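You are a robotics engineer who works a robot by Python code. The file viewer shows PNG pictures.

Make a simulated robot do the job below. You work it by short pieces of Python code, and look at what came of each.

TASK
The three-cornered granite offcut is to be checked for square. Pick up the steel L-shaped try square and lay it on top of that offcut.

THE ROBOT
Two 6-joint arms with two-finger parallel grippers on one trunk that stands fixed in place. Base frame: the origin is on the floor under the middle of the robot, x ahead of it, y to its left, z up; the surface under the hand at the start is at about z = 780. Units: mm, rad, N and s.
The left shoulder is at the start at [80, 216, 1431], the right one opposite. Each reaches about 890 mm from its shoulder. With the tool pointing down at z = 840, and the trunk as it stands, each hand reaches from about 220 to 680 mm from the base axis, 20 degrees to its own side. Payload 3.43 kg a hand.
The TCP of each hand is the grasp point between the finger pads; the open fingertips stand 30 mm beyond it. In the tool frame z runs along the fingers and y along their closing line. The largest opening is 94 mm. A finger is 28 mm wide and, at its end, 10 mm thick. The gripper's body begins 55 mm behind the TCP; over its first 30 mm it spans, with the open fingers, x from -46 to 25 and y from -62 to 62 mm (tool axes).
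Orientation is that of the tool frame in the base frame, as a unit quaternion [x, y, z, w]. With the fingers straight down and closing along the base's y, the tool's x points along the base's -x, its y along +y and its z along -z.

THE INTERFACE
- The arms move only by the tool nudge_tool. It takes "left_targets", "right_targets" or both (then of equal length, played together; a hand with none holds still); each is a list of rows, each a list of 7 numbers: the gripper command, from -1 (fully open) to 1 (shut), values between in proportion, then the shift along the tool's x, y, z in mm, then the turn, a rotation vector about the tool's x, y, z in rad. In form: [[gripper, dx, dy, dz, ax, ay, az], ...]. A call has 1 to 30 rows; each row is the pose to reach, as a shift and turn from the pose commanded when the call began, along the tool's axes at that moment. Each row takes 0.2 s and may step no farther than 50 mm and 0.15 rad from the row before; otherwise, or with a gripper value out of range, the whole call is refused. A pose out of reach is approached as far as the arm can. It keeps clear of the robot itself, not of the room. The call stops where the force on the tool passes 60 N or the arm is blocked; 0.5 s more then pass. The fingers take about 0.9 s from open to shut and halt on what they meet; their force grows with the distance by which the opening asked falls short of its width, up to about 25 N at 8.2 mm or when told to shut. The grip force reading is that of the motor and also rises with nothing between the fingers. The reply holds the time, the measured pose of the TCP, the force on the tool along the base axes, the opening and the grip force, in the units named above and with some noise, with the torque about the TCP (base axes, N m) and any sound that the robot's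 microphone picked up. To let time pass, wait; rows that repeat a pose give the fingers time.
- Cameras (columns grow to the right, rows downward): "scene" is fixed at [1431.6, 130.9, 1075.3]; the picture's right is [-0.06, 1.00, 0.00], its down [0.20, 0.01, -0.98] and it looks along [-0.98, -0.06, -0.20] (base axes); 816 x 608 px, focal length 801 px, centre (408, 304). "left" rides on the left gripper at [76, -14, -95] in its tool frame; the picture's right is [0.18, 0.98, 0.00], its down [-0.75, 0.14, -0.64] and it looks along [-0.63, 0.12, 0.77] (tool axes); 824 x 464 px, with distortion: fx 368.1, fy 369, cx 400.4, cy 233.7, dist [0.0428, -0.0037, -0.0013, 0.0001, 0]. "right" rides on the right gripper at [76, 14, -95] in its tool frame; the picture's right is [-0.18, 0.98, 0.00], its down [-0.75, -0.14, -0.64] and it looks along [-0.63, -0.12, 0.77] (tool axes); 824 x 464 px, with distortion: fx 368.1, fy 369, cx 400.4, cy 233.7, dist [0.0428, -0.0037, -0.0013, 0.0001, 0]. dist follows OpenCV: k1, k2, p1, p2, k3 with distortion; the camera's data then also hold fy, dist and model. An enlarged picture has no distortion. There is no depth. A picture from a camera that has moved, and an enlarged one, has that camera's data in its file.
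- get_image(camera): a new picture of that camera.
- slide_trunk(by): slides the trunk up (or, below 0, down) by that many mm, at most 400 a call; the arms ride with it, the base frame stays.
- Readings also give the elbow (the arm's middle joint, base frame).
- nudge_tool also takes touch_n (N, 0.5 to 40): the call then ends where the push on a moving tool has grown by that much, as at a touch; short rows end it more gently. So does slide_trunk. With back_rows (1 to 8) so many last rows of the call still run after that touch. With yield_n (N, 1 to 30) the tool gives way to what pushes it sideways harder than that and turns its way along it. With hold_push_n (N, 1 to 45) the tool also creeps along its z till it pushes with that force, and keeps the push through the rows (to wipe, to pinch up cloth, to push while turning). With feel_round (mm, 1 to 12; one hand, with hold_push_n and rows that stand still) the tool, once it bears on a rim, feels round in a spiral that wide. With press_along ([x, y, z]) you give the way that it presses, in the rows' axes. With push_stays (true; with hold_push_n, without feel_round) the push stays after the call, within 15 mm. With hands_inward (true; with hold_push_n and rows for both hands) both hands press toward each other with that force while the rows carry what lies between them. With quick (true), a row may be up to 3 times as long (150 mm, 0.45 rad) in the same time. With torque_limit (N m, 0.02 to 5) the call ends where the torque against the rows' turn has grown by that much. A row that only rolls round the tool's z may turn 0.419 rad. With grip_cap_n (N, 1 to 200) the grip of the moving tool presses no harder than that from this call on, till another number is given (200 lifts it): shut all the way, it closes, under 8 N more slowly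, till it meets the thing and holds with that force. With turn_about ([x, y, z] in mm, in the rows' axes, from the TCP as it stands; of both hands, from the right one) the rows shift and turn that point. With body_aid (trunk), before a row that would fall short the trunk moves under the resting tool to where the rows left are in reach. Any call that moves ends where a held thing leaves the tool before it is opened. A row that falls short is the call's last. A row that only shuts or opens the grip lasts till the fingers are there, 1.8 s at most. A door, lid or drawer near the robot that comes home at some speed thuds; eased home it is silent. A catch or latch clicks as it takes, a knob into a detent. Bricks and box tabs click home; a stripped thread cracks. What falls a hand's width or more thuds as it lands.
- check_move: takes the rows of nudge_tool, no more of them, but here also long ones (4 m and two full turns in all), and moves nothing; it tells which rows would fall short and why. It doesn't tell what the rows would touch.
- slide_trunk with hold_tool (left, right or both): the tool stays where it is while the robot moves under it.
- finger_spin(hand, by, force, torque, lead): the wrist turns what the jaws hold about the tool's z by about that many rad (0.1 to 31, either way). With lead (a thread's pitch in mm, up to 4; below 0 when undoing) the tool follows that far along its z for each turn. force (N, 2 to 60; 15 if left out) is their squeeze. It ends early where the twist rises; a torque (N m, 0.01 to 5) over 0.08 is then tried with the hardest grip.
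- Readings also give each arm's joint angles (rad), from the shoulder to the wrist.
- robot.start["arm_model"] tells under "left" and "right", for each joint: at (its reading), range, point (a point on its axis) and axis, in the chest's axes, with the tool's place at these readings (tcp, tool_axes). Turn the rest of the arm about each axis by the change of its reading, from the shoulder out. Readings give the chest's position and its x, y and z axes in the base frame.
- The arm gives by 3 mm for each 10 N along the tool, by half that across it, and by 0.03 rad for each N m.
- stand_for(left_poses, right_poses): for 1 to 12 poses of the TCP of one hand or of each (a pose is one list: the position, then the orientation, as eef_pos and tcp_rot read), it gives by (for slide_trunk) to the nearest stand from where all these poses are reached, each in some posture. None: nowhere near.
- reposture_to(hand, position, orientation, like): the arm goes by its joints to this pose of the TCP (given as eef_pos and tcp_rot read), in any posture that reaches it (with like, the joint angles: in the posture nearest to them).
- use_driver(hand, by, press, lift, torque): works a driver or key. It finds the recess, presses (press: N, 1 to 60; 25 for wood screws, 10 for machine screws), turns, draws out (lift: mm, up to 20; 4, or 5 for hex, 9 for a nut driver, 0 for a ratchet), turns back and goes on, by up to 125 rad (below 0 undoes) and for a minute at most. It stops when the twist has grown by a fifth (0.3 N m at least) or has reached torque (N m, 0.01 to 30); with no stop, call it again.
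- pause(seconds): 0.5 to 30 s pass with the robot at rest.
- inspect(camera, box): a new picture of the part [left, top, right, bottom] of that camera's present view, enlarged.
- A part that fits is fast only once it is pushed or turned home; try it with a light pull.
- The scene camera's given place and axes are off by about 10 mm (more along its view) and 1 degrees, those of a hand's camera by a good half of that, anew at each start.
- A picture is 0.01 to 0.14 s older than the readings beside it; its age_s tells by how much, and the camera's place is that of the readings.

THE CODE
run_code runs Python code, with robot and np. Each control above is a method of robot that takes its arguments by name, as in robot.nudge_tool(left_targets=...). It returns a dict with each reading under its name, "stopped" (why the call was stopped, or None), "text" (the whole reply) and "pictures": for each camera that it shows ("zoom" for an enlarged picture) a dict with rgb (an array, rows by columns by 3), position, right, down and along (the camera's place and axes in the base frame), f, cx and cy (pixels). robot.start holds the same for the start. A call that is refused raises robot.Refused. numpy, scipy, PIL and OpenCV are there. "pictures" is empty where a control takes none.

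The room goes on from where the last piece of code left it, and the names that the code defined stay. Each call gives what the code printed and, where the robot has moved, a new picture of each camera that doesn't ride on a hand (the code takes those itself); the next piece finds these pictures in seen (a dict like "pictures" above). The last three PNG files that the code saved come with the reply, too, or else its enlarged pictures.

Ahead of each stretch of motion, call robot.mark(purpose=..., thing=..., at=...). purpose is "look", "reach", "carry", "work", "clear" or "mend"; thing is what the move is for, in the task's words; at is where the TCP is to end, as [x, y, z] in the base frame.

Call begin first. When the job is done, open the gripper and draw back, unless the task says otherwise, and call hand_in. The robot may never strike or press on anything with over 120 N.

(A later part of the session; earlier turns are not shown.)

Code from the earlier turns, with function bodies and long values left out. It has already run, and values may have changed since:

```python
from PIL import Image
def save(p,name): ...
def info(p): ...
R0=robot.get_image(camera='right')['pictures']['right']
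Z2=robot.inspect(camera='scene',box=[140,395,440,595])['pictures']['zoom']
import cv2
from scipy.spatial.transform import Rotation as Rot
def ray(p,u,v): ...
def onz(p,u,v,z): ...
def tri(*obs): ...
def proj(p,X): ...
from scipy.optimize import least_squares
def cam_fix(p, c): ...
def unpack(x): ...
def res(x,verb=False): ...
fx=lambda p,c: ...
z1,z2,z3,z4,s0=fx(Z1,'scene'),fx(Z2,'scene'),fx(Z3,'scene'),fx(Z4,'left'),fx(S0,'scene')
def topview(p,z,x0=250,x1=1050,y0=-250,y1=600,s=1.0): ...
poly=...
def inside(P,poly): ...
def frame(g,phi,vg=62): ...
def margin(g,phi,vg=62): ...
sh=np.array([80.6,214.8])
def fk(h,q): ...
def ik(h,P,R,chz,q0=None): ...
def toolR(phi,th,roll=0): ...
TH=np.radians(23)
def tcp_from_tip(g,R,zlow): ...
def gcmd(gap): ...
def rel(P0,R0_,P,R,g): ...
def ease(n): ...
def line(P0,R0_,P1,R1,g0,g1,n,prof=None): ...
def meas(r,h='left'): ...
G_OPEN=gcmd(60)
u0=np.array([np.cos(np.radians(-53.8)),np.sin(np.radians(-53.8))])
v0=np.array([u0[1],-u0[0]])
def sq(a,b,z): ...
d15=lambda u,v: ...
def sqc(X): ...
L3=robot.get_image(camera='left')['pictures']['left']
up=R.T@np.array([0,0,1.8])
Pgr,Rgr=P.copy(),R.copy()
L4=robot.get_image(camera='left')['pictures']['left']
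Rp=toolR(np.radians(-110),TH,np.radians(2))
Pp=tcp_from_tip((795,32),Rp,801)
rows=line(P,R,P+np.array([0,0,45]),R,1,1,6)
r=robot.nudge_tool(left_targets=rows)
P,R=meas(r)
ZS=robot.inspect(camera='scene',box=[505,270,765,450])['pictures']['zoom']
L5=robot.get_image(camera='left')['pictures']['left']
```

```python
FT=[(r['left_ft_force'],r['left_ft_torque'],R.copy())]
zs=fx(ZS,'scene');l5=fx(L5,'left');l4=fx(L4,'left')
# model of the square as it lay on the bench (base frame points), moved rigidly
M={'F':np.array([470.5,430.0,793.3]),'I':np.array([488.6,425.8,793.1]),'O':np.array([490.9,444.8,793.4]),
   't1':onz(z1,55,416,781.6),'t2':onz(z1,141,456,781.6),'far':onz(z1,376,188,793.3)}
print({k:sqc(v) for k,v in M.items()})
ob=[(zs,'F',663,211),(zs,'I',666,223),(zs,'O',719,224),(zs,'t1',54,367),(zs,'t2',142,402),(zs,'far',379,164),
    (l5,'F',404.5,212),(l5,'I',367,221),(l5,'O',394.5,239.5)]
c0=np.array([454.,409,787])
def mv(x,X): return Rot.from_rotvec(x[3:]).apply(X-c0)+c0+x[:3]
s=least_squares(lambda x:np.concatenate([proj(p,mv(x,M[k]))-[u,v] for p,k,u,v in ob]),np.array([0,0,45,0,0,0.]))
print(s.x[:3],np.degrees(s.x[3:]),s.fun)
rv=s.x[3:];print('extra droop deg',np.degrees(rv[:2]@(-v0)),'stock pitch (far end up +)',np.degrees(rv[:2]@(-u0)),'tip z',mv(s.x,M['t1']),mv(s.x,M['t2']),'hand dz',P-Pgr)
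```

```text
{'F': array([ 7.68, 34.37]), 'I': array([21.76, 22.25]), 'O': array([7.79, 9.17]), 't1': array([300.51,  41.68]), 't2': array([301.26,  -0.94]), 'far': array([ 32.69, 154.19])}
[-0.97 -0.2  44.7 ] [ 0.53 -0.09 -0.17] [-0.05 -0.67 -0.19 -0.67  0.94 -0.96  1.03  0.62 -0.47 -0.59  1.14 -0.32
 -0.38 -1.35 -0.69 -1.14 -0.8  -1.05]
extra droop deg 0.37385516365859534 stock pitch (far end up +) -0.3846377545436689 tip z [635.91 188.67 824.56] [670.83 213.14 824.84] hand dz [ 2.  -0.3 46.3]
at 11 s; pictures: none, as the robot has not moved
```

```python
coms=[(52,60),(60,55),(75,50),(95,45)]
UU,VV=np.meshgrid(np.arange(2,300,4.),np.arange(2,154,4.));k=(UU<31)|(VV<42);UU,VV=UU[k],VV[k]
for ph in(-105,-108,-111,-114,-117):
    for g in[(785,35),(790,28),(795,28),(795,22),(800,22),(800,30),(790,35)]:
        m,sp=margin(g,np.radians(ph),61);F=frame(g,np.radians(ph),61)
        ins=inside(F(UU,VV),poly)>0
        hd=min(np.linalg.norm(F(np.arange(150,301,5.),np.zeros(31))-np.array([812,-222]),axis=1))
        print(ph,g,m,'sup',np.array(sp).ravel(),'bbox %.0f'%inside(F(150,77),poly)[0],'ov %.2f stock %.2f'%(ins.mean(),ins[UU<31].mean()),'handle %.0f'%hd,'d %.0f'%np.linalg.norm(g-sh))
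```

```text
-105 (785, 35) [23.   31.   31.43 20.49] sup [ 29.   2.  29. 122. 149.  41.] bbox -6 ov 0.48 stock 0.61 handle 32 d 727
-105 (790, 28) [23.   31.   30.53 19.32] sup [ 29.   2.  29. 125. 143.  41.] bbox -2 ov 0.49 stock 0.71 handle 25 d 734
-105 (795, 28) [23.   31.   30.53 19.32] sup [ 29.   2.  29. 131. 143.  41.] bbox 3 ov 0.48 stock 0.71 handle 20 d 738
-105 (795, 22) [23.   31.   28.98 17.33] sup [ 29.   2.  29. 131. 134.  41.] bbox 2 ov 0.49 stock 0.80 handle 19 d 740
-105 (800, 22) [23.   31.   28.98 17.33] sup [ 29.   2.  29. 134. 134.  41.] bbox 2 ov 0.48 stock 0.80 handle 14 d 745
-105 (800, 30) [23.   31.   30.53 19.32] sup [ 29.   2.  29. 137. 143.  41.] bbox 8 ov 0.46 stock 0.65 handle 16 d 743
-105 (790, 35) [23.   31.   31.43 20.49] sup [ 29.   2.  29. 125. 149.  41.] bbox -1 ov 0.47 stock 0.59 handle 27 d 732
-108 (785, 35) [23.   31.   31.85 21.04] sup [ 29.   2.  29. 122. 152.  41.] bbox -12 ov 0.49 stock 0.62 handle 44 d 727
-108 (790, 28) [23.   31.   30.53 19.32] sup [ 29.   2.  29. 125. 143.  41.] bbox -8 ov 0.50 stock 0.74 handle 37 d 734
-108 (795, 28) [23.   31.   30.53 19.32] sup [ 29.   2.  29. 131. 143.  41.] bbox -3 ov 0.49 stock 0.73 handle 33 d 738
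-108 (795, 22) [23.   31.   29.52 18.03] sup [ 29.   2.  29. 131. 137.  41.] bbox -4 ov 0.51 stock 0.83 handle 31 d 740
-108 (800, 22) [23.   31.   29.52 18.03] sup [ 29.   2.  29. 137. 137.  41.] bbox 1 ov 0.50 stock 0.82 handle 26 d 745
-108 (800, 30) [23.   31.   30.99 19.92] sup [ 29.   2.  29. 137. 146.  41.] bbox 2 ov 0.47 stock 0.66 handle 28 d 743
-108 (790, 35) [23.   31.   31.85 21.04] sup [ 29.   2.  29. 128. 152.  41.] bbox -7 ov 0.48 stock 0.61 handle 39 d 732
-111 (785, 35) [23.   31.   32.25 21.56] sup [ 29.   2.  29. 122. 155.  41.] bbox -17 ov 0.50 stock 0.64 handle 56 d 727
-111 (790, 28) [23.   31.   30.99 19.92] sup [ 29.   2.  29. 128. 146.  41.] bbox -14 ov 0.52 stock 0.77 handle 49 d 734
-111 (795, 28) [23.   31.   30.99 19.92] sup [ 29.   2.  29. 134. 146.  41.] bbox -9 ov 0.50 stock 0.75 handle 45 d 738
-111 (795, 22) [23.   31.   30.04 18.69] sup [ 29.   2.  29. 131. 140.  41.] bbox -10 ov 0.52 stock 0.86 handle 42 d 740
-111 (800, 22) [23.   31.   29.52 18.03] sup [ 29.   2.  29. 137. 137.  41.] bbox -5 ov 0.51 stock 0.85 handle 38 d 745
-111 (800, 30) [23.   31.   30.99 19.92] sup [ 29.   2.  29. 140. 146.  41.] bbox -4 ov 0.48 stock 0.65 handle 41 d 743
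-111 (790, 35) [23.   31.   32.25 21.56] sup [ 29.   2.  29. 128. 155.  41.] bbox -13 ov 0.48 stock 0.60 handle 52 d 732
-114 (785, 35) [23.   31.   32.63 22.06] sup [ 29.   2.  29. 125. 158.  41.] bbox -23 ov 0.50 stock 0.63 handle 68 d 727
-114 (790, 28) [23.   31.   31.43 20.49] sup [ 29.   2.  29. 128. 149.  41.] bbox -19 ov 0.52 stock 0.78 handle 61 d 734
-114 (795, 28) [23.   31.   31.43 20.49] sup [ 29.   2.  29. 134. 149.  41.] bbox -14 ov 0.51 stock 0.74 handle 56 d 738
-114 (795, 22) [23.   31.   30.53 19.32] sup [ 29.   2.  29. 134. 143.  41.] bbox -15 ov 0.54 stock 0.89 handle 54 d 740
-114 (800, 22) [23.   31.   30.04 18.69] sup [ 29.   2.  29. 140. 140.  41.] bbox -10 ov 0.52 stock 0.85 handle 49 d 745
-114 (800, 30) [23.   31.   31.43 20.49] sup [ 29.   2.  29. 140. 149.  41.] bbox -9 ov 0.48 stock 0.63 handle 52 d 743
-114 (790, 35) [23.   31.   32.63 22.06] sup [ 29.   2.  29. 131. 158.  41.] bbox -18 ov 0.48 stock 0.59 handle 64 d 732
-117 (785, 35) [23.   31.   32.19 24.14] sup [ 29.   2.  29. 125. 155.  30.] bbox -28 ov 0.51 stock 0.66 handle 80 d 727
-117 (790, 28) [23.   31.   31.85 21.04] sup [ 29.   2.  29. 131. 152.  41.] bbox -25 ov 0.53 stock 0.79 handle 72 d 734
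-117 (795, 28) [23.   31.   31.85 21.04] sup [ 29.   2.  29. 137. 152.  41.] bbox -20 ov 0.51 stock 0.73 handle 68 d 738
-117 (795, 22) [23.   31.   30.99 19.92] sup [ 29.   2.  29. 137. 146.  41.] bbox -21 ov 0.53 stock 0.85 handle 65 d 740
-117 (800, 22) [23.   31.   30.53 19.32] sup [ 29.   2.  29. 143. 143.  41.] bbox -16 ov 0.53 stock 0.87 handle 60 d 745
-117 (800, 30) [23.   31.   32.25 21.56] sup [ 29.   2.  29. 143. 155.  41.] bbox -14 ov 0.48 stock 0.62 handle 64 d 743
-117 (790, 35) [23.   31.   34.43 25.82] sup [ 29.   2.  29. 131. 155.  30.] bbox -23 ov 0.49 stock 0.58 handle 75 d 732
at 11 s; pictures: none, as the robot has not moved
```

```python
PHI=np.radians(-108);GP=np.array([800,22.])
Rp=toolR(PHI,TH,np.radians(1.8));Pp=tcp_from_tip(GP,Rp,801.5)
Ph=Pp+[0,0,75]
print(Pp,ik('left',Ph,Rp,1272),ik('left',Pp,Rp,1272-75))
P0=np.array([445.4,400.6,859.8]);R0c=R
n=20;rv=Rot.from_matrix(R0c.T@Rp).as_rotvec();rows=[]
for s_ in ease(n):
    Pk=P0+(Ph-P0)*s_;Pk[2]=P0[2]+(Ph[2]-P0[2])*(1-(1-s_)**3)
    rows.append(rel(P0,R0c,Pk,R0c@Rot.from_rotvec(rv*s_).as_matrix(),1))
rows+= [rows[-1]]*3
print(robot.check_move(left_targets=rows)['text'])
R2=robot.get_image(camera='right')['pictures']['right'];save(R2,'R2.png')
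```

```text
[788.58  24.8  834.45] (array([-0.27,  1.06,  0.  ,  0.53, -0.01, -1.19, -0.05]), np.float64(6.13299779984749e-13), array([ 403.44,  127.33, 1127.92])) (array([-0.27,  1.06,  0.  ,  0.53, -0.01, -1.19, -0.05]), np.float64(6.13299779984749e-13), array([ 403.44,  127.33, 1052.92]))
every row is in reach
at 11 s; pictures: scene, R2.png
```

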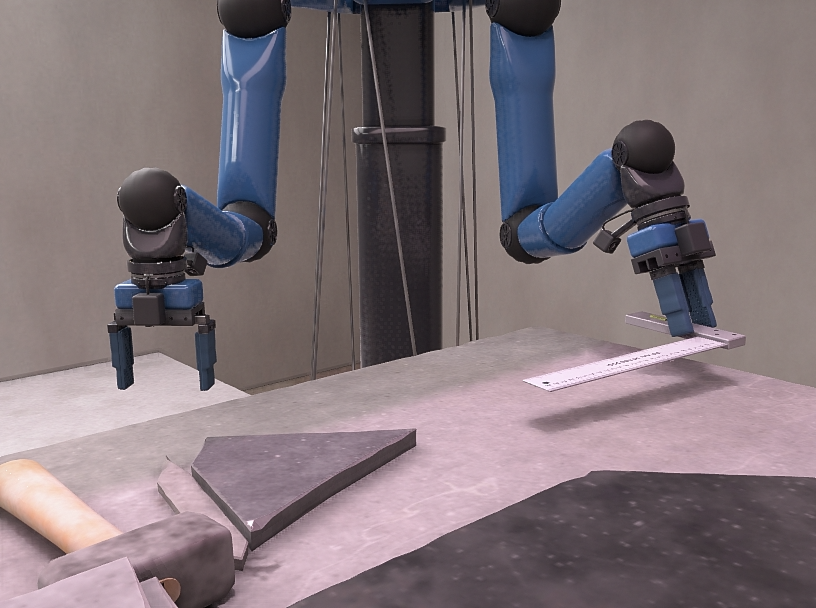

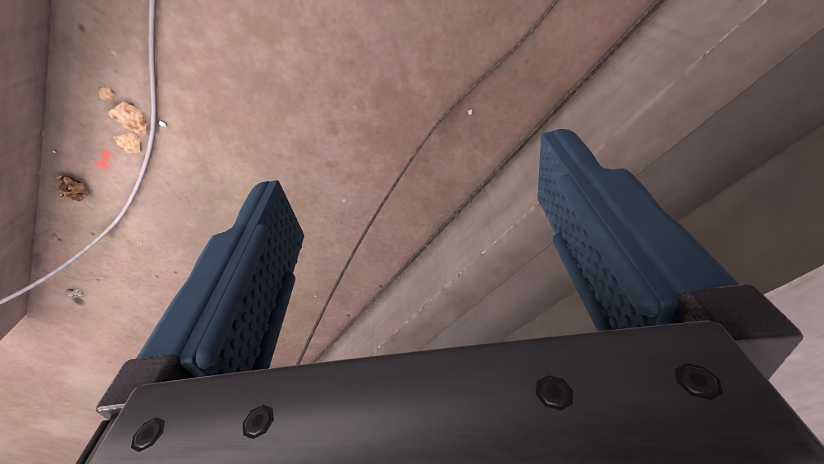

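```python
robot.mark(purpose='carry',thing='steel L-shaped try square',at=[float(a) for a in Pp])
r=robot.nudge_tool(left_targets=rows)
print(r['stopped'],r['text'])
P,R=meas(r);FT.append((r['left_ft_force'],r['left_ft_torque'],R.copy()))
ZS=robot.inspect(camera='scene',box=[0,270,440,600])['pictures']['zoom'];save(ZS,'ZS.png')
L6=robot.get_image(camera='left')['pictures']['left'];save(L6,'L6.png')
```

```text
None t: 15.3
left_eef_pos: [787.2, 23.6, 907.6]
left_tcp_rot: [0.157, 0.966, -0.015, 0.203]
left_ft_force: [0.9, 0.9, -1.9]
left_mean force: [0.22, -0.15, -2.92]
left_ft_torque: [0.14, -0.02, 0.01]
left_finger_gap: 31.9
left_grasp_force: 24.4
left_joint angles: [-0.269, 1.04, 0.0, 0.571, -0.014, -1.201, -0.051]
left_elbow: [398.6, 127.3, 1119.9]
right_eef_pos: [489.3, -243.1, 793.2]
right_tcp_rot: [-0.001, 1.0, 0.0, 0.0]
right_ft_force: [-0.6, -0.1, -0.1]
right_mean force: [0.25, 0.03, 0.06]
right_ft_torque: [0.02, 0.01, 0.01]
right_finger_gap: 93.9
right_grasp_force: 0.0
right_joint angles: [0.072, 0.175, 0.0, 1.754, 0.0, -1.929, -0.072]
right_elbow: [177.8, -224.4, 923.2]
left joints allow a turn about the tool's z of: [2.967, -2.967]
trunk travel left (down, up): [-603.0, 237.0]
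chest position: [0.1, -0.6, 1273.0]
chest axes: [[1.0, 0.0, -0.0007], [0.0, 1.0, 0.0], [0.0007, 0.0, 1.0]]
at 15 s; pictures: scene, ZS.png, L6.png
```

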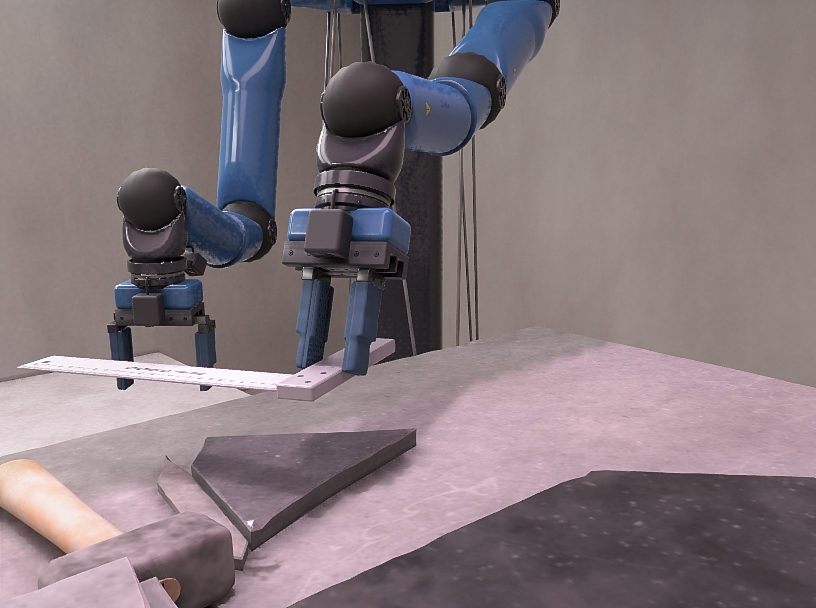

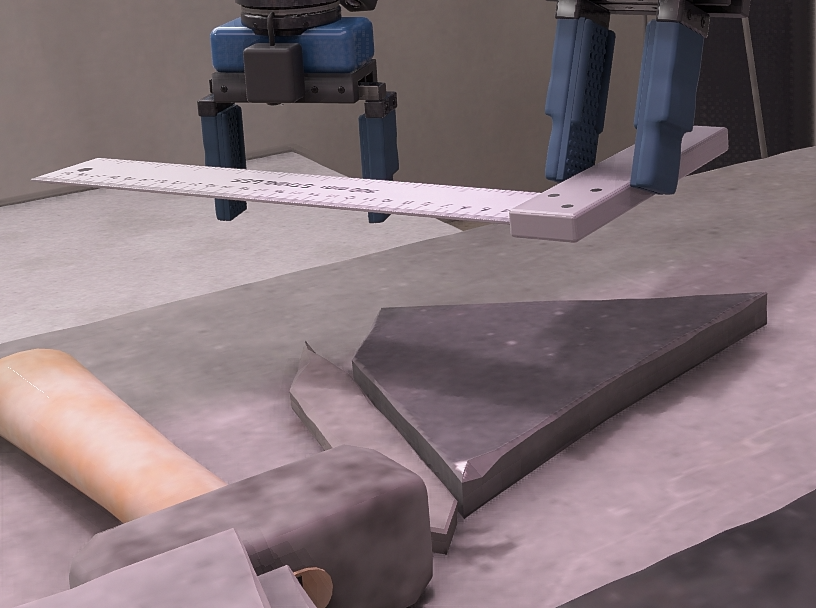

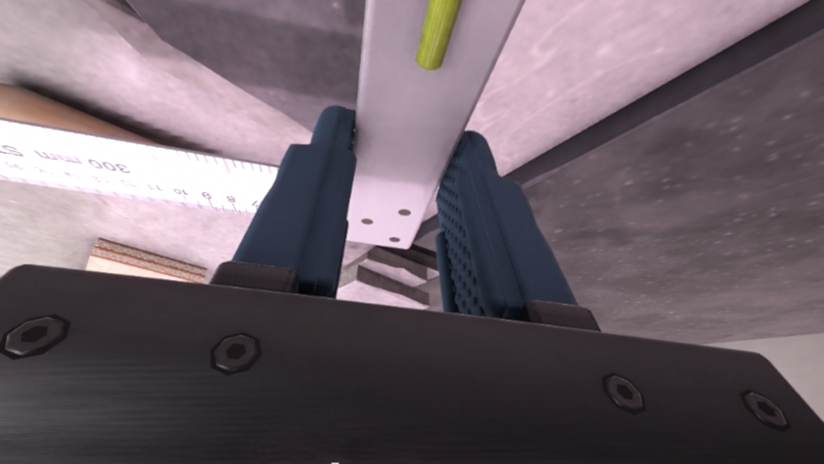

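```python
zs=fx(ZS,'scene');l6=fx(L6,'left')
ob=[(zs,'F',596,190),(zs,'I',553,195),(zs,'O',567,206),(zs,'t1',96,158),(zs,'t2',31,179),
    (l6,'F',404.5,212),(l6,'I',367,221),(l6,'O',394.5,239.5)]
s=least_squares(lambda x:np.concatenate([proj(p,mv(x,M[k]))-[u,v] for p,k,u,v in ob]),np.array([345,-385,95,0,0,np.radians(-54.)]))
print(s.fun)
for n,X in [('O top',sq(0,0,793.4)),('inner bot 0',sq(30.5,0,780)),('inner bot far',sq(30.5,153,780)),('t1',M['t1']),('t2',M['t2']),('blade under 140',sq(140,42,783.2)),('com',sq(65,56,786)),('centre',sq(150,77,786))]:
    Y=mv(s.x,X);Y2=P+R@Rgr.T@(X-Pgr);print(n,Y,'rigid',Y2,'inside',inside(Y[:2],poly))
print('handle top in left cam',[onz(l6,0,84,z) for z in (790,800,810)])
print('C corner',tri((l6,163,40),(z2,140,224)))
im=np.asarray(R0['rgb']).astype(np.uint8).copy()
tv=topview(s0,800,x0=650,x1=1000,y0=-300,y1=150,s=2)
out=np.array([mv(s.x,sq(a,b,787))[:2] for a,b in[(0,0),(300,0),(300,42),(30.5,42),(30.5,153),(0,153)]])
tp=lambda Q:np.round(np.c_[(150-Q[:,1])*2,(1000-Q[:,0])*2]).astype(np.int32)
cv2.polylines(tv,[tp(out)],True,(255,255,0),1)
cv2.circle(tv,tuple(int(a) for a in tp(mv(s.x,sq(65,56,786))[None,:2])[0]),5,(255,0,0),-1)
Image.fromarray(tv).save('tv.png')
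```

```text
[ 2.12  0.9   2.27  0.91  1.82  0.72  2.52 -0.13 -2.58  0.19 -2.21  1.11
 -1.82  1.2  -2.14  0.35]
O top [861.03  16.43 888.03] rigid [861.65  16.47 887.73] inside [-12.7]
inner bot 0 [851.67 -12.4  874.22] rigid [852.36 -12.34 873.81] inside [17.28]
inner bot far [706.38  35.52 872.62] rigid [706.94  35.18 872.44] inside [-13.65]
t1 [ 727.52 -255.77  871.67] rigid [ 728.92 -256.05  870.44] inside [-149.12]
t2 [ 767.77 -269.83  872.11] rigid [ 769.2  -270.    870.81] inside [-164.11]
blade under 140 [ 777.46 -103.26  875.47] rigid [ 778.41 -103.41  874.77] inside [0.13]
com [787.61 -27.68 879.16] rigid [788.35 -27.82 878.72] inside [57.5]
centre [ 741.05 -101.82  877.77] rigid [ 742.   -102.09  877.09] inside [-1.24]
handle top in left cam [array([ 826.37, -225.68,  790.  ]), array([ 818.85, -210.19,  800.  ]), array([ 811.34, -194.69,  810.  ])]
C corner (array([ 803.71, -101.24,  797.2 ]), [0.6, 0.6])
at 15 s; pictures: tv.png
```

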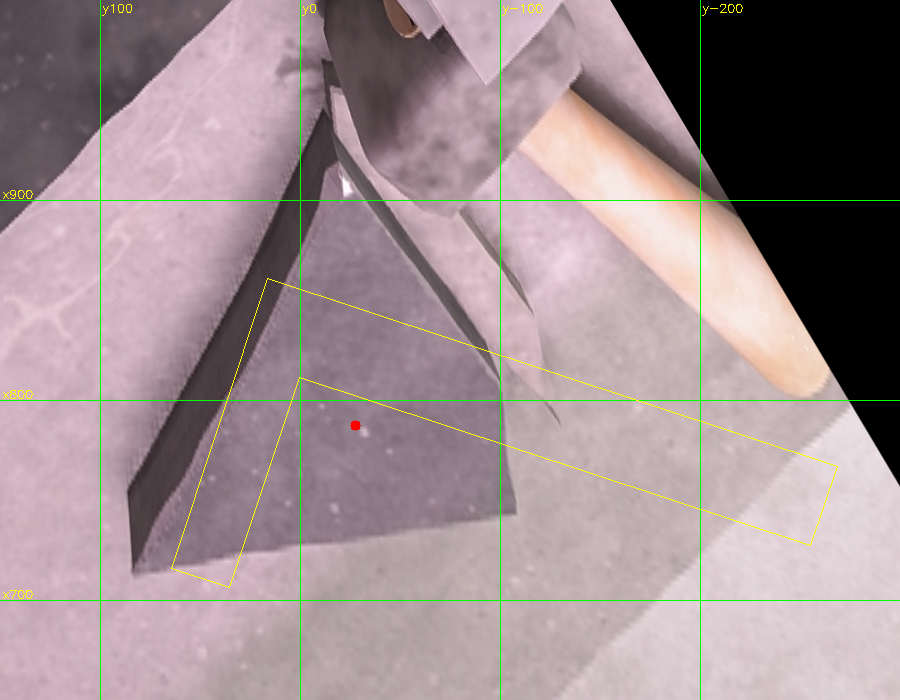

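```python
r=robot.slide_trunk(by=-66)
print(r['stopped'],r['text'])
P,R=meas(r);FT.append((r['left_ft_force'],r['left_ft_torque'],R.copy()))
for n,X in [('inner bot 0',sq(30.5,0,780)),('inner bot far',sq(30.5,135,780)),('outer bot far',sq(0,150,780.6)),('t2',M['t2']),('blade under 140',sq(140,42,783.2))]:
    print(n,P+R@Rgr.T@(X-Pgr))
ZS=robot.inspect(camera='scene',box=[0,340,440,600])['pictures']['zoom'];save(ZS,'ZS.png')
ZT=robot.inspect(camera='scene',box=[220,380,420,530])['pictures']['zoom'];save(ZT,'ZT.png')
L7=robot.get_image(camera='left')['pictures']['left'];save(L7,'L7.png')
```

```text
None t: 16.8
left_eef_pos: [786.3, 23.2, 841.8]
left_tcp_rot: [0.157, 0.966, -0.015, 0.203]
left_ft_force: [0.2, -0.2, -3.1]
left_ft_torque: [0.17, 0.04, -0.01]
left_finger_gap: 31.9
left_grasp_force: 24.1
left_joint angles: [-0.269, 1.037, 0.0, 0.579, -0.014, -1.206, -0.051]
left_elbow: [400.4, 125.9, 1054.3]
right_eef_pos: [489.2, -245.1, 728.6]
right_tcp_rot: [-0.001, 1.0, 0.0, 0.001]
right_ft_force: [0.1, 0.2, 1.0]
right_ft_torque: [-0.02, -0.03, 0.01]
right_finger_gap: 93.9
right_grasp_force: 0.0
right_joint angles: [0.072, 0.175, 0.0, 1.756, 0.0, -1.93, -0.072]
right_elbow: [180.0, -224.0, 853.1]
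trunk travel left (down, up): [-537.0, 303.0]
chest position: [0.6, -0.4, 1206.6]
chest axes: [[1.0, 0.0, -0.0005], [0.0, 1.0, 0.0], [0.0005, 0.0, 1.0]]
inner bot 0 [851.46 -12.74 808.01]
inner bot far [723.14  29.19 806.8 ]
outer bot far [718.35  62.83 807.79]
t2 [ 768.3  -270.4   805.01]
blade under 140 [ 777.51 -103.81  808.97]
at 17 s; pictures: scene, ZS.png, ZT.png, L7.png
```

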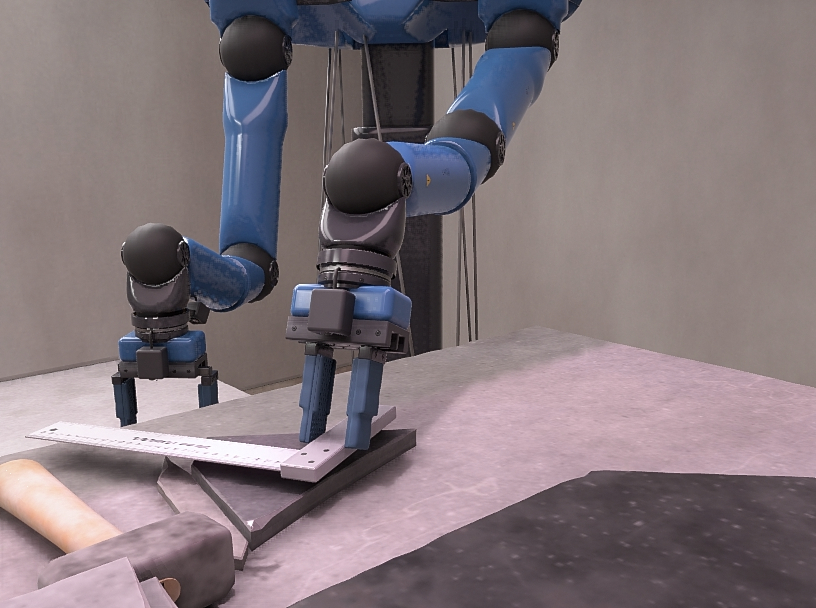

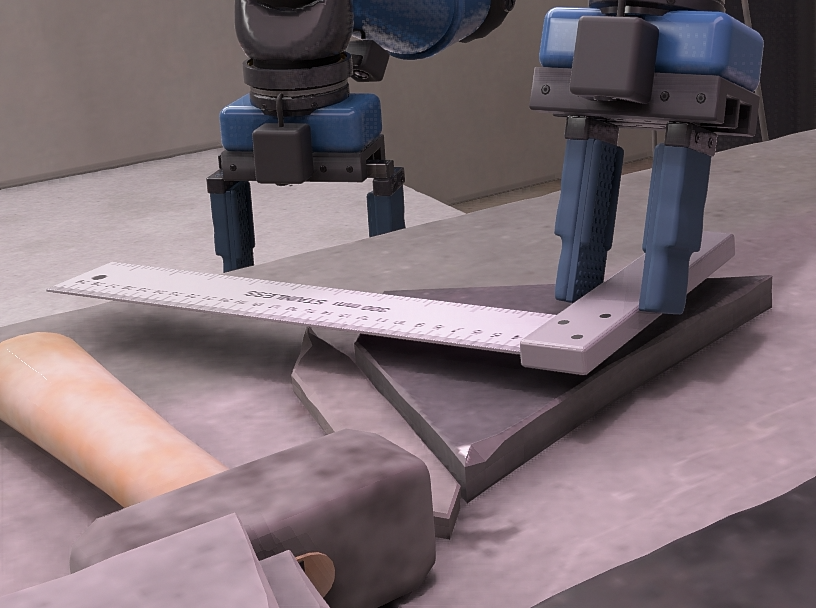

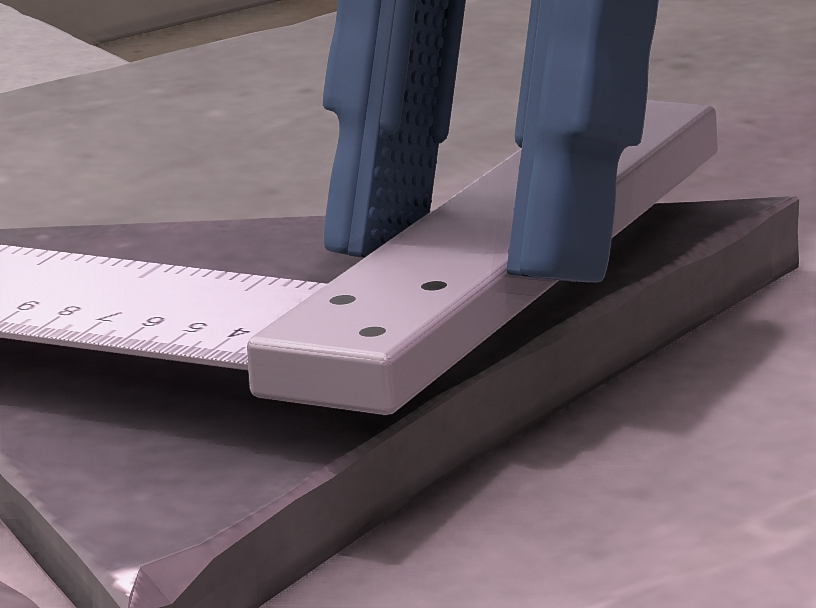

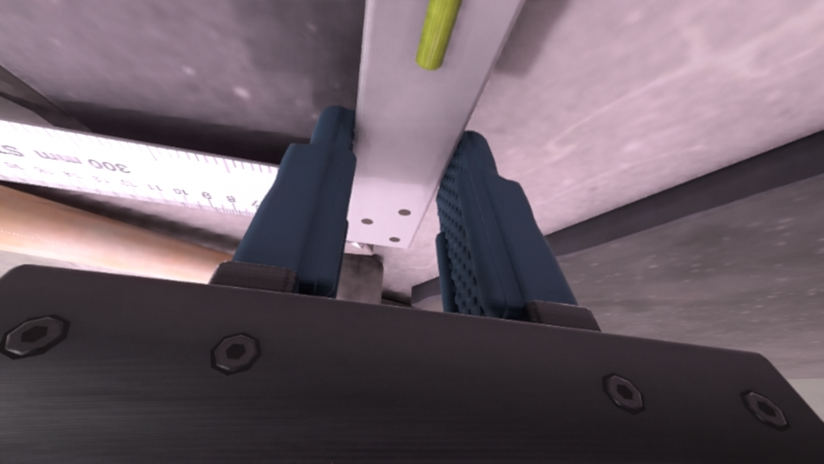

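```python
u3=np.array([np.cos(PHI),np.sin(PHI),0]);v3=np.array([u3[1],-u3[0],0])
dR=Rot.from_rotvec(-u3*np.radians(0.5)-v3*np.radians(0.3)).as_matrix()
rvv=Rot.from_matrix(R.T@dR@R).as_rotvec()
rows=[]
for dz,k in [(-1.5,.4),(-3.2,.8),(-4.7,1),(-5.8,1),(-6.8,1),(-7.8,1),(-8.8,1),(-9.8,1),(-10.8,1),(-11.8,1),(-12.8,1)]:
    rows.append(rel(P,R,P+np.array([3*k,1.5*k,dz]),R@Rot.from_rotvec(rvv*k).as_matrix(),1))
r=robot.nudge_tool(left_targets=rows,touch_n=3)
print(r['stopped'],r['text'])
P,R=meas(r)
for n,X in [('inner bot 0',sq(30.5,0,780)),('inner bot far',sq(30.5,135,780)),('t2',M['t2']),('blade under 140',sq(140,42,783.2))]:
    print(n,P+R@Rgr.T@(X-Pgr))
ZT=robot.inspect(camera='scene',box=[140,380,420,560])['pictures']['zoom'];save(ZT,'ZT.png')
L8=robot.get_image(camera='left')['pictures']['left'];save(L8,'L8.png')
```

```text
stopped in row 10 (left hand): the force on the tool changed by as much as was asked; the commanded pose now lies on the row's line, as far along as the tool got t: 19.4
left_eef_pos: [789.4, 23.9, 832.2]
left_tcp_rot: [0.157, 0.967, -0.011, 0.198]
left_ft_force: [1.0, 0.2, -1.5]
left_ft_torque: [0.14, -0.1, 0.01]
left_finger_gap: 31.9
left_grasp_force: 24.7
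left_joint angles: [-0.267, 1.089, 0.0, 0.443, -0.021, -1.133, -0.051]
left_elbow: [407.8, 127.7, 1070.3]
right_eef_pos: [489.4, -244.7, 727.2]
right_tcp_rot: [-0.001, 1.0, 0.0, 0.0]
right_ft_force: [-0.4, -0.4, -0.1]
right_ft_torque: [-0.01, -0.03, -0.01]
right_finger_gap: 93.9
right_grasp_force: 0.1
right_joint angles: [0.072, 0.173, 0.0, 1.754, 0.0, -1.929, -0.072]
right_elbow: [180.0, -224.0, 853.1]
left joints allow a turn about the tool's z of: [2.967, -2.967]
trunk travel left (down, up): [-538.0, 302.0]
chest position: [0.7, -0.5, 1206.6]
chest axes: [[1.0, -0.0001, -0.0006], [0.0001, 1.0, 0.0001], [0.0006, -0.0001, 1.0]]
stopped in row 10 (left hand): the force on the tool changed by as much as was asked; the commanded pose now lies on the row's line, as far along as the tool got
inner bot 0 [854.33 -11.6  797.5 ]
inner bot far [725.93  30.1  797.82]
t2 [ 771.59 -269.38  792.82]
blade under 140 [ 780.55 -102.82  798.26]
at 19 s; pictures: scene, ZT.png, L8.png
```

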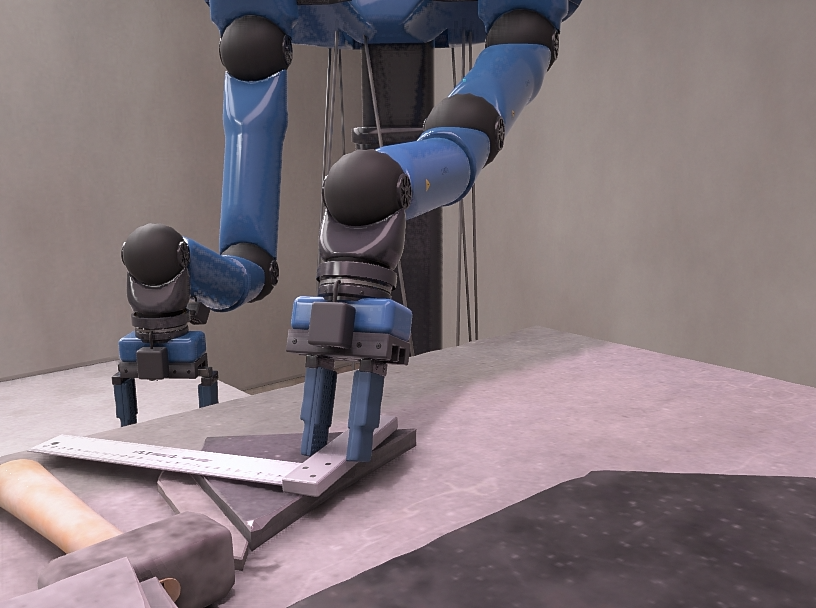

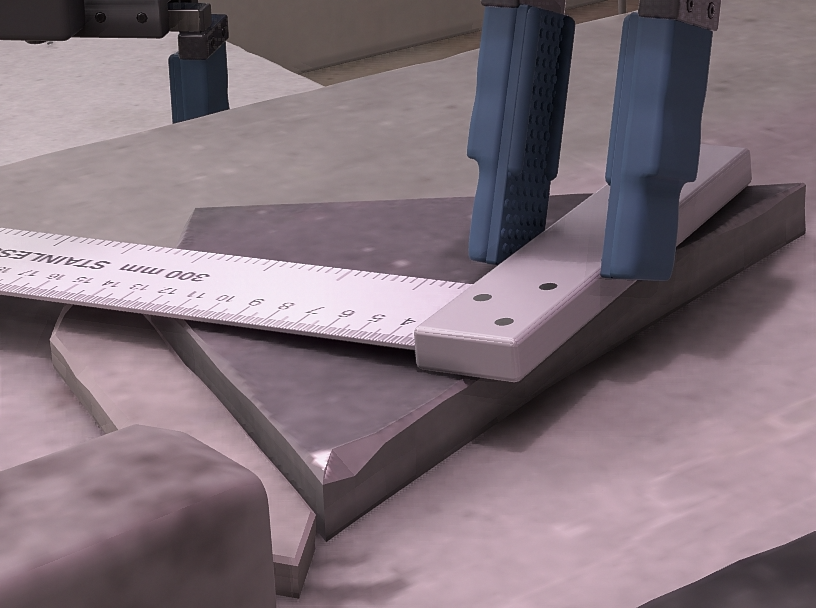

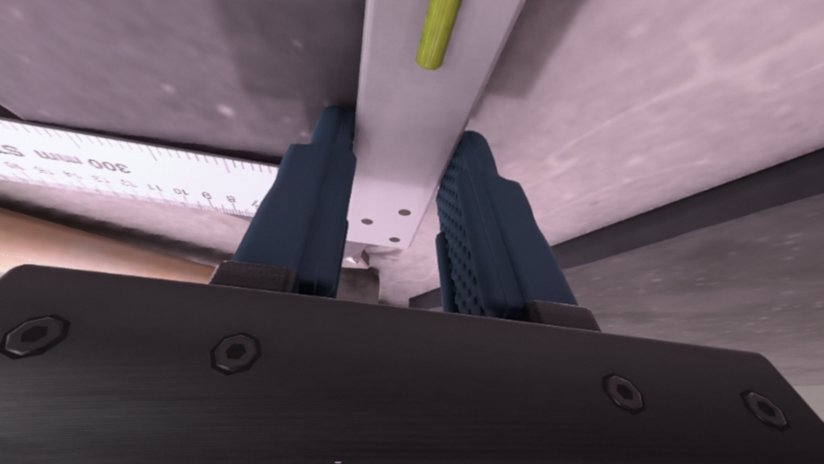

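```python
Pend=P+np.array([-120,40,130.])
robot.mark(purpose='clear',thing='steel L-shaped try square',at=[float(a) for a in Pend])
rows=[[gcmd(34),0,0,0,0,0,0],[gcmd(42),0,0,0,0,0,0],[gcmd(54),0,0,0,0,0,0]]
r=robot.nudge_tool(left_targets=rows)
print(r['stopped'],r['text'])
P,R=meas(r)
ZT=robot.inspect(camera='scene',box=[140,380,420,560])['pictures']['zoom'];save(ZT,'ZT.png')
L9=robot.get_image(camera='left')['pictures']['left'];save(L9,'L9.png')
```

```text
None t: 20.6
left_eef_pos: [789.6, 23.6, 832.4]
left_tcp_rot: [0.158, 0.968, -0.011, 0.196]
left_ft_force: [0.0, 0.2, -0.7]
left_mean force: [-0.02, 0.17, -0.2]
left_ft_torque: [-0.02, 0.01, 0.03]
left_finger_gap: 54.0
left_grasp_force: 0.1
left_joint angles: [-0.269, 1.105, 0.0, 0.41, -0.023, -1.121, -0.049]
left_elbow: [407.8, 124.7, 1076.0]
right_eef_pos: [489.3, -244.6, 727.2]
right_tcp_rot: [-0.001, 1.0, 0.0, 0.001]
right_ft_force: [-0.5, 0.2, -0.6]
right_mean force: [-0.04, 0.13, -0.16]
right_ft_torque: [-0.02, -0.02, 0.0]
right_finger_gap: 93.9
right_grasp_force: 0.1
right_joint angles: [0.072, 0.175, 0.0, 1.754, 0.0, -1.929, -0.072]
right_elbow: [180.0, -224.0, 853.1]
left joints allow a turn about the tool's z of: [2.967, -2.967]
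trunk travel left (down, up): [-538.0, 302.0]
chest position: [0.5, -0.5, 1206.6]
chest axes: [[1.0, 0.0, -0.0004], [0.0, 1.0, 0.0001], [0.0004, -0.0001, 1.0]]
at 21 s; pictures: scene, ZT.png, L9.png
```

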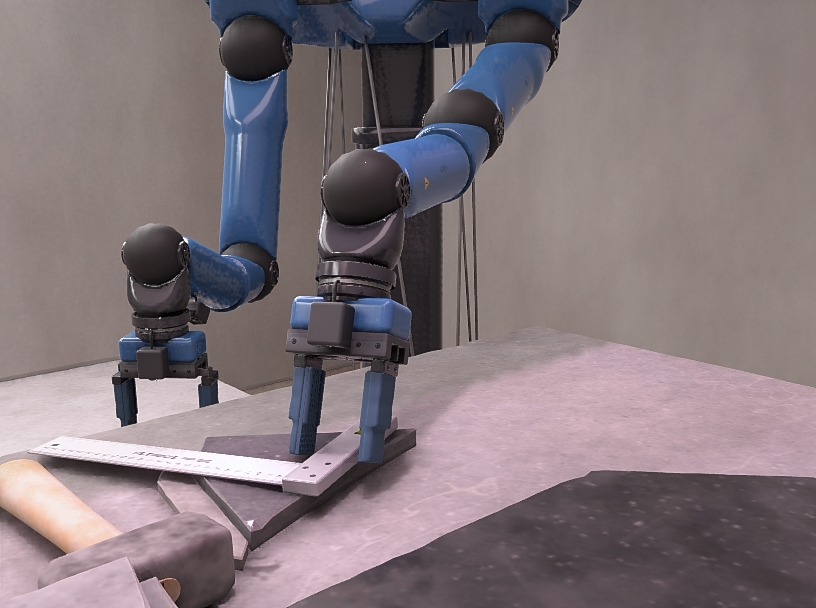

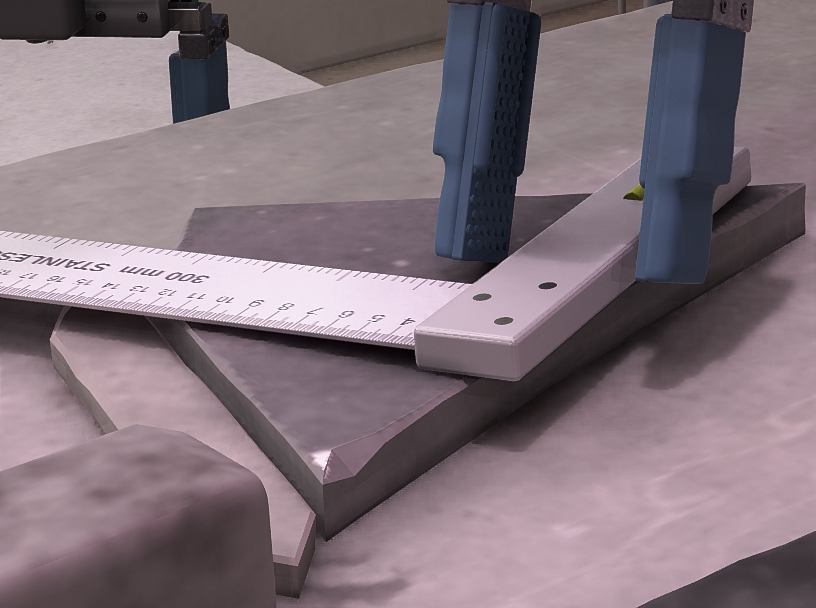

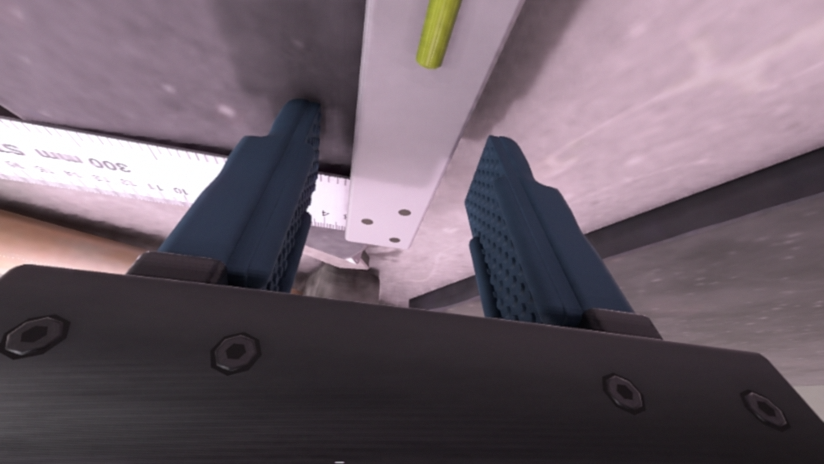

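```python
Pc=P-R[:,2]*95   # first straight back along the fingers, then curve toward the robot
rows=[]
for s_ in ease(9):
    Pk=(1-s_)**2*P+2*s_*(1-s_)*Pc+s_**2*Pend
    g=gcmd(54) if Pk[2]-P[2]<25 else -1
    rows.append(rel(P,R,Pk,R,g))
ck=robot.check_move(left_targets=rows)['text'];print(ck)
if 'every row is in reach' in ck:
    r=robot.nudge_tool(left_targets=rows)
    print(r['stopped'],r['text'])
ZS=robot.inspect(camera='scene',box=[0,360,440,600])['pictures']['zoom'];save(ZS,'ZS.png')
ZT=robot.inspect(camera='scene',box=[15,405,255,525])['pictures']['zoom'];save(ZT,'ZT.png')
L10=robot.get_image(camera='left')['pictures']['left'];save(L10,'L10.png')
```

```text
every row is in reach
None t: 22.6
left_eef_pos: [669.8, 67.6, 963.2]
left_tcp_rot: [0.158, 0.968, -0.011, 0.196]
left_ft_force: [-0.3, 0.1, -0.1]
left_ft_torque: [-0.04, -0.01, 0.04]
left_finger_gap: 93.6
left_grasp_force: 0.1
left_joint angles: [-0.253, 0.737, 0.0, 1.585, -0.016, -1.925, -0.08]
left_elbow: [341.9, 149.4, 965.3]
right_eef_pos: [489.2, -244.5, 727.4]
right_tcp_rot: [-0.001, 1.0, 0.0, 0.001]
right_ft_force: [0.0, 0.7, 0.5]
right_ft_torque: [-0.02, 0.02, -0.01]
right_finger_gap: 93.9
right_grasp_force: 0.1
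right_joint angles: [0.072, 0.175, 0.0, 1.754, 0.0, -1.929, -0.072]
right_elbow: [180.0, -224.0, 853.1]
left joints allow a turn about the tool's z of: [2.793, -2.967]
trunk travel left (down, up): [-538.0, 302.0]
chest position: [0.2, -0.4, 1206.6]
chest axes: [[1.0, 0.0, -0.0002], [0.0, 1.0, 0.0], [0.0002, 0.0, 1.0]]
at 23 s; pictures: scene, ZS.png, ZT.png, L10.png
```

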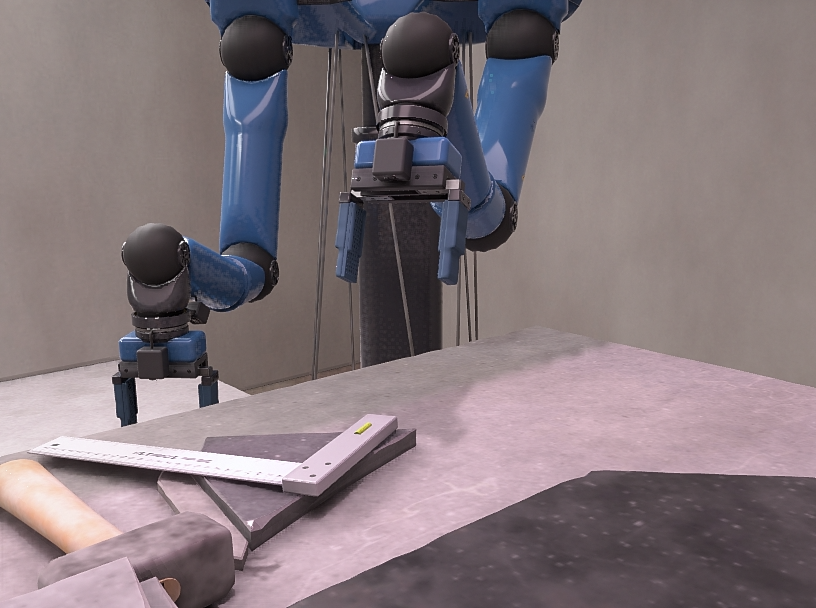

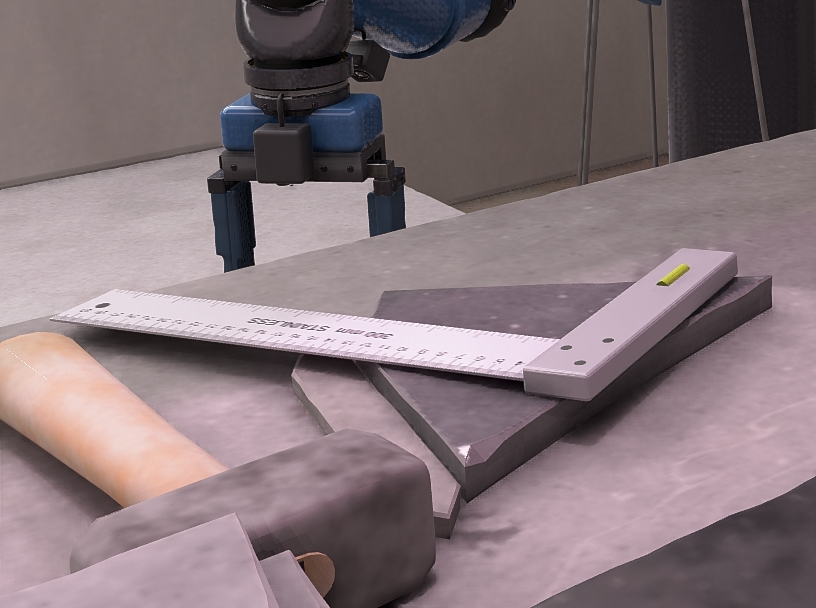

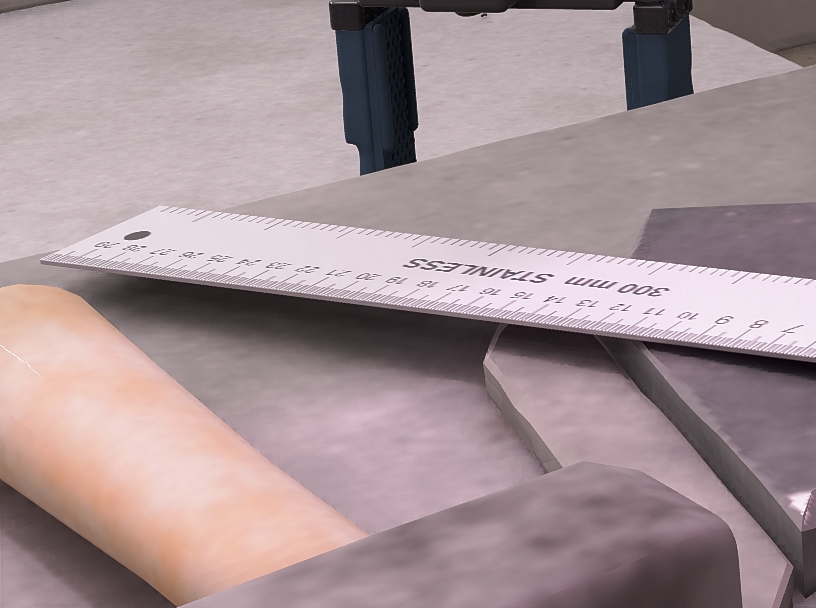

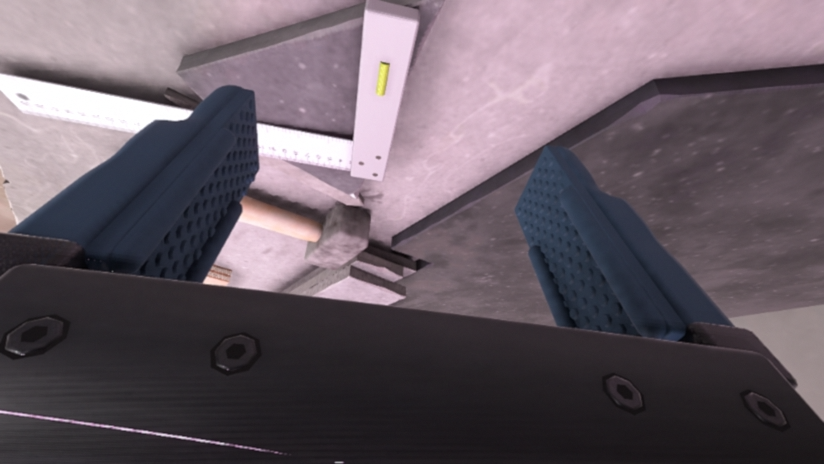

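```python
zt=fx(ZT,'scene');l10=fx(L10,'left');zs=fx(ZS,'scene')
print('hole',tri((zt,137,235),(l10,22,97)),'rivI',tri((zs,566,348),(l10,361,163)))
S1=robot.get_image(camera='scene')['pictures']['scene']
Z2b=robot.inspect(camera='scene',box=[140,395,440,595])['pictures']['zoom']
a=cv2.cvtColor(np.asarray(Z2['rgb']).astype(np.uint8),cv2.COLOR_RGB2GRAY);b=cv2.cvtColor(np.asarray(Z2b['rgb']).astype(np.uint8),cv2.COLOR_RGB2GRAY)
for n,(u,v) in {'offcut D':(303,400),'offcut B':(182,147),'sliver':(275,490),'mallet':(80,555)}.items():
    t=a[v-18:v+18,u-18:u+18];m=cv2.matchTemplate(b[v-35:v+35,u-35:u+35],t,cv2.TM_CCOEFF_NORMED);_,mx,_,loc=cv2.minMaxLoc(m);print(n,loc[0]-17,loc[1]-17,round(mx,2))
```

```text
hole (array([ 753.98, -248.6 ,  793.87]), [0.3, 0.3]) rivI (array([836.13,   4.12, 811.71]), [0.6, 0.6])
offcut D 0 0 1.0
offcut B 0 0 1.0
sliver 0 0 1.0
mallet 0 0 1.0
at 23 s; pictures: 071_zoom.png
```

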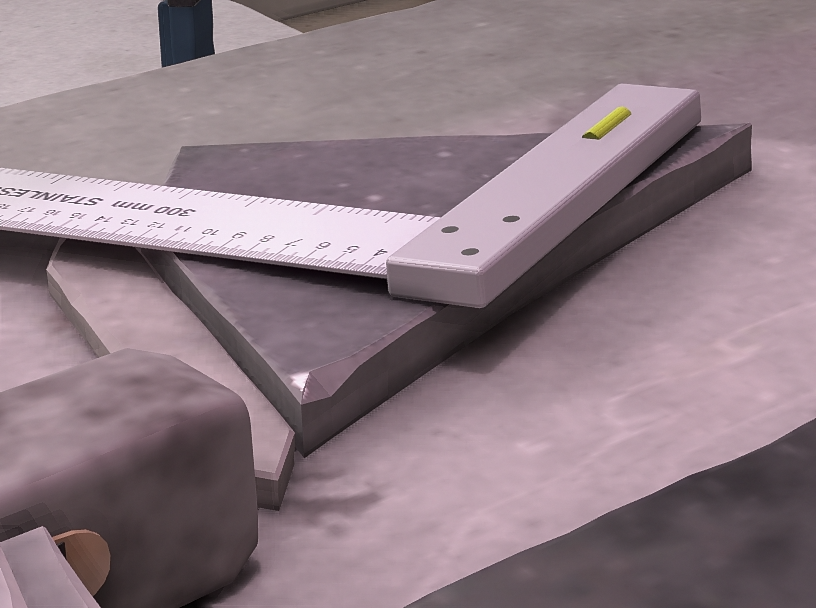

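Request:
hand_in()

```text
Handed in.
```

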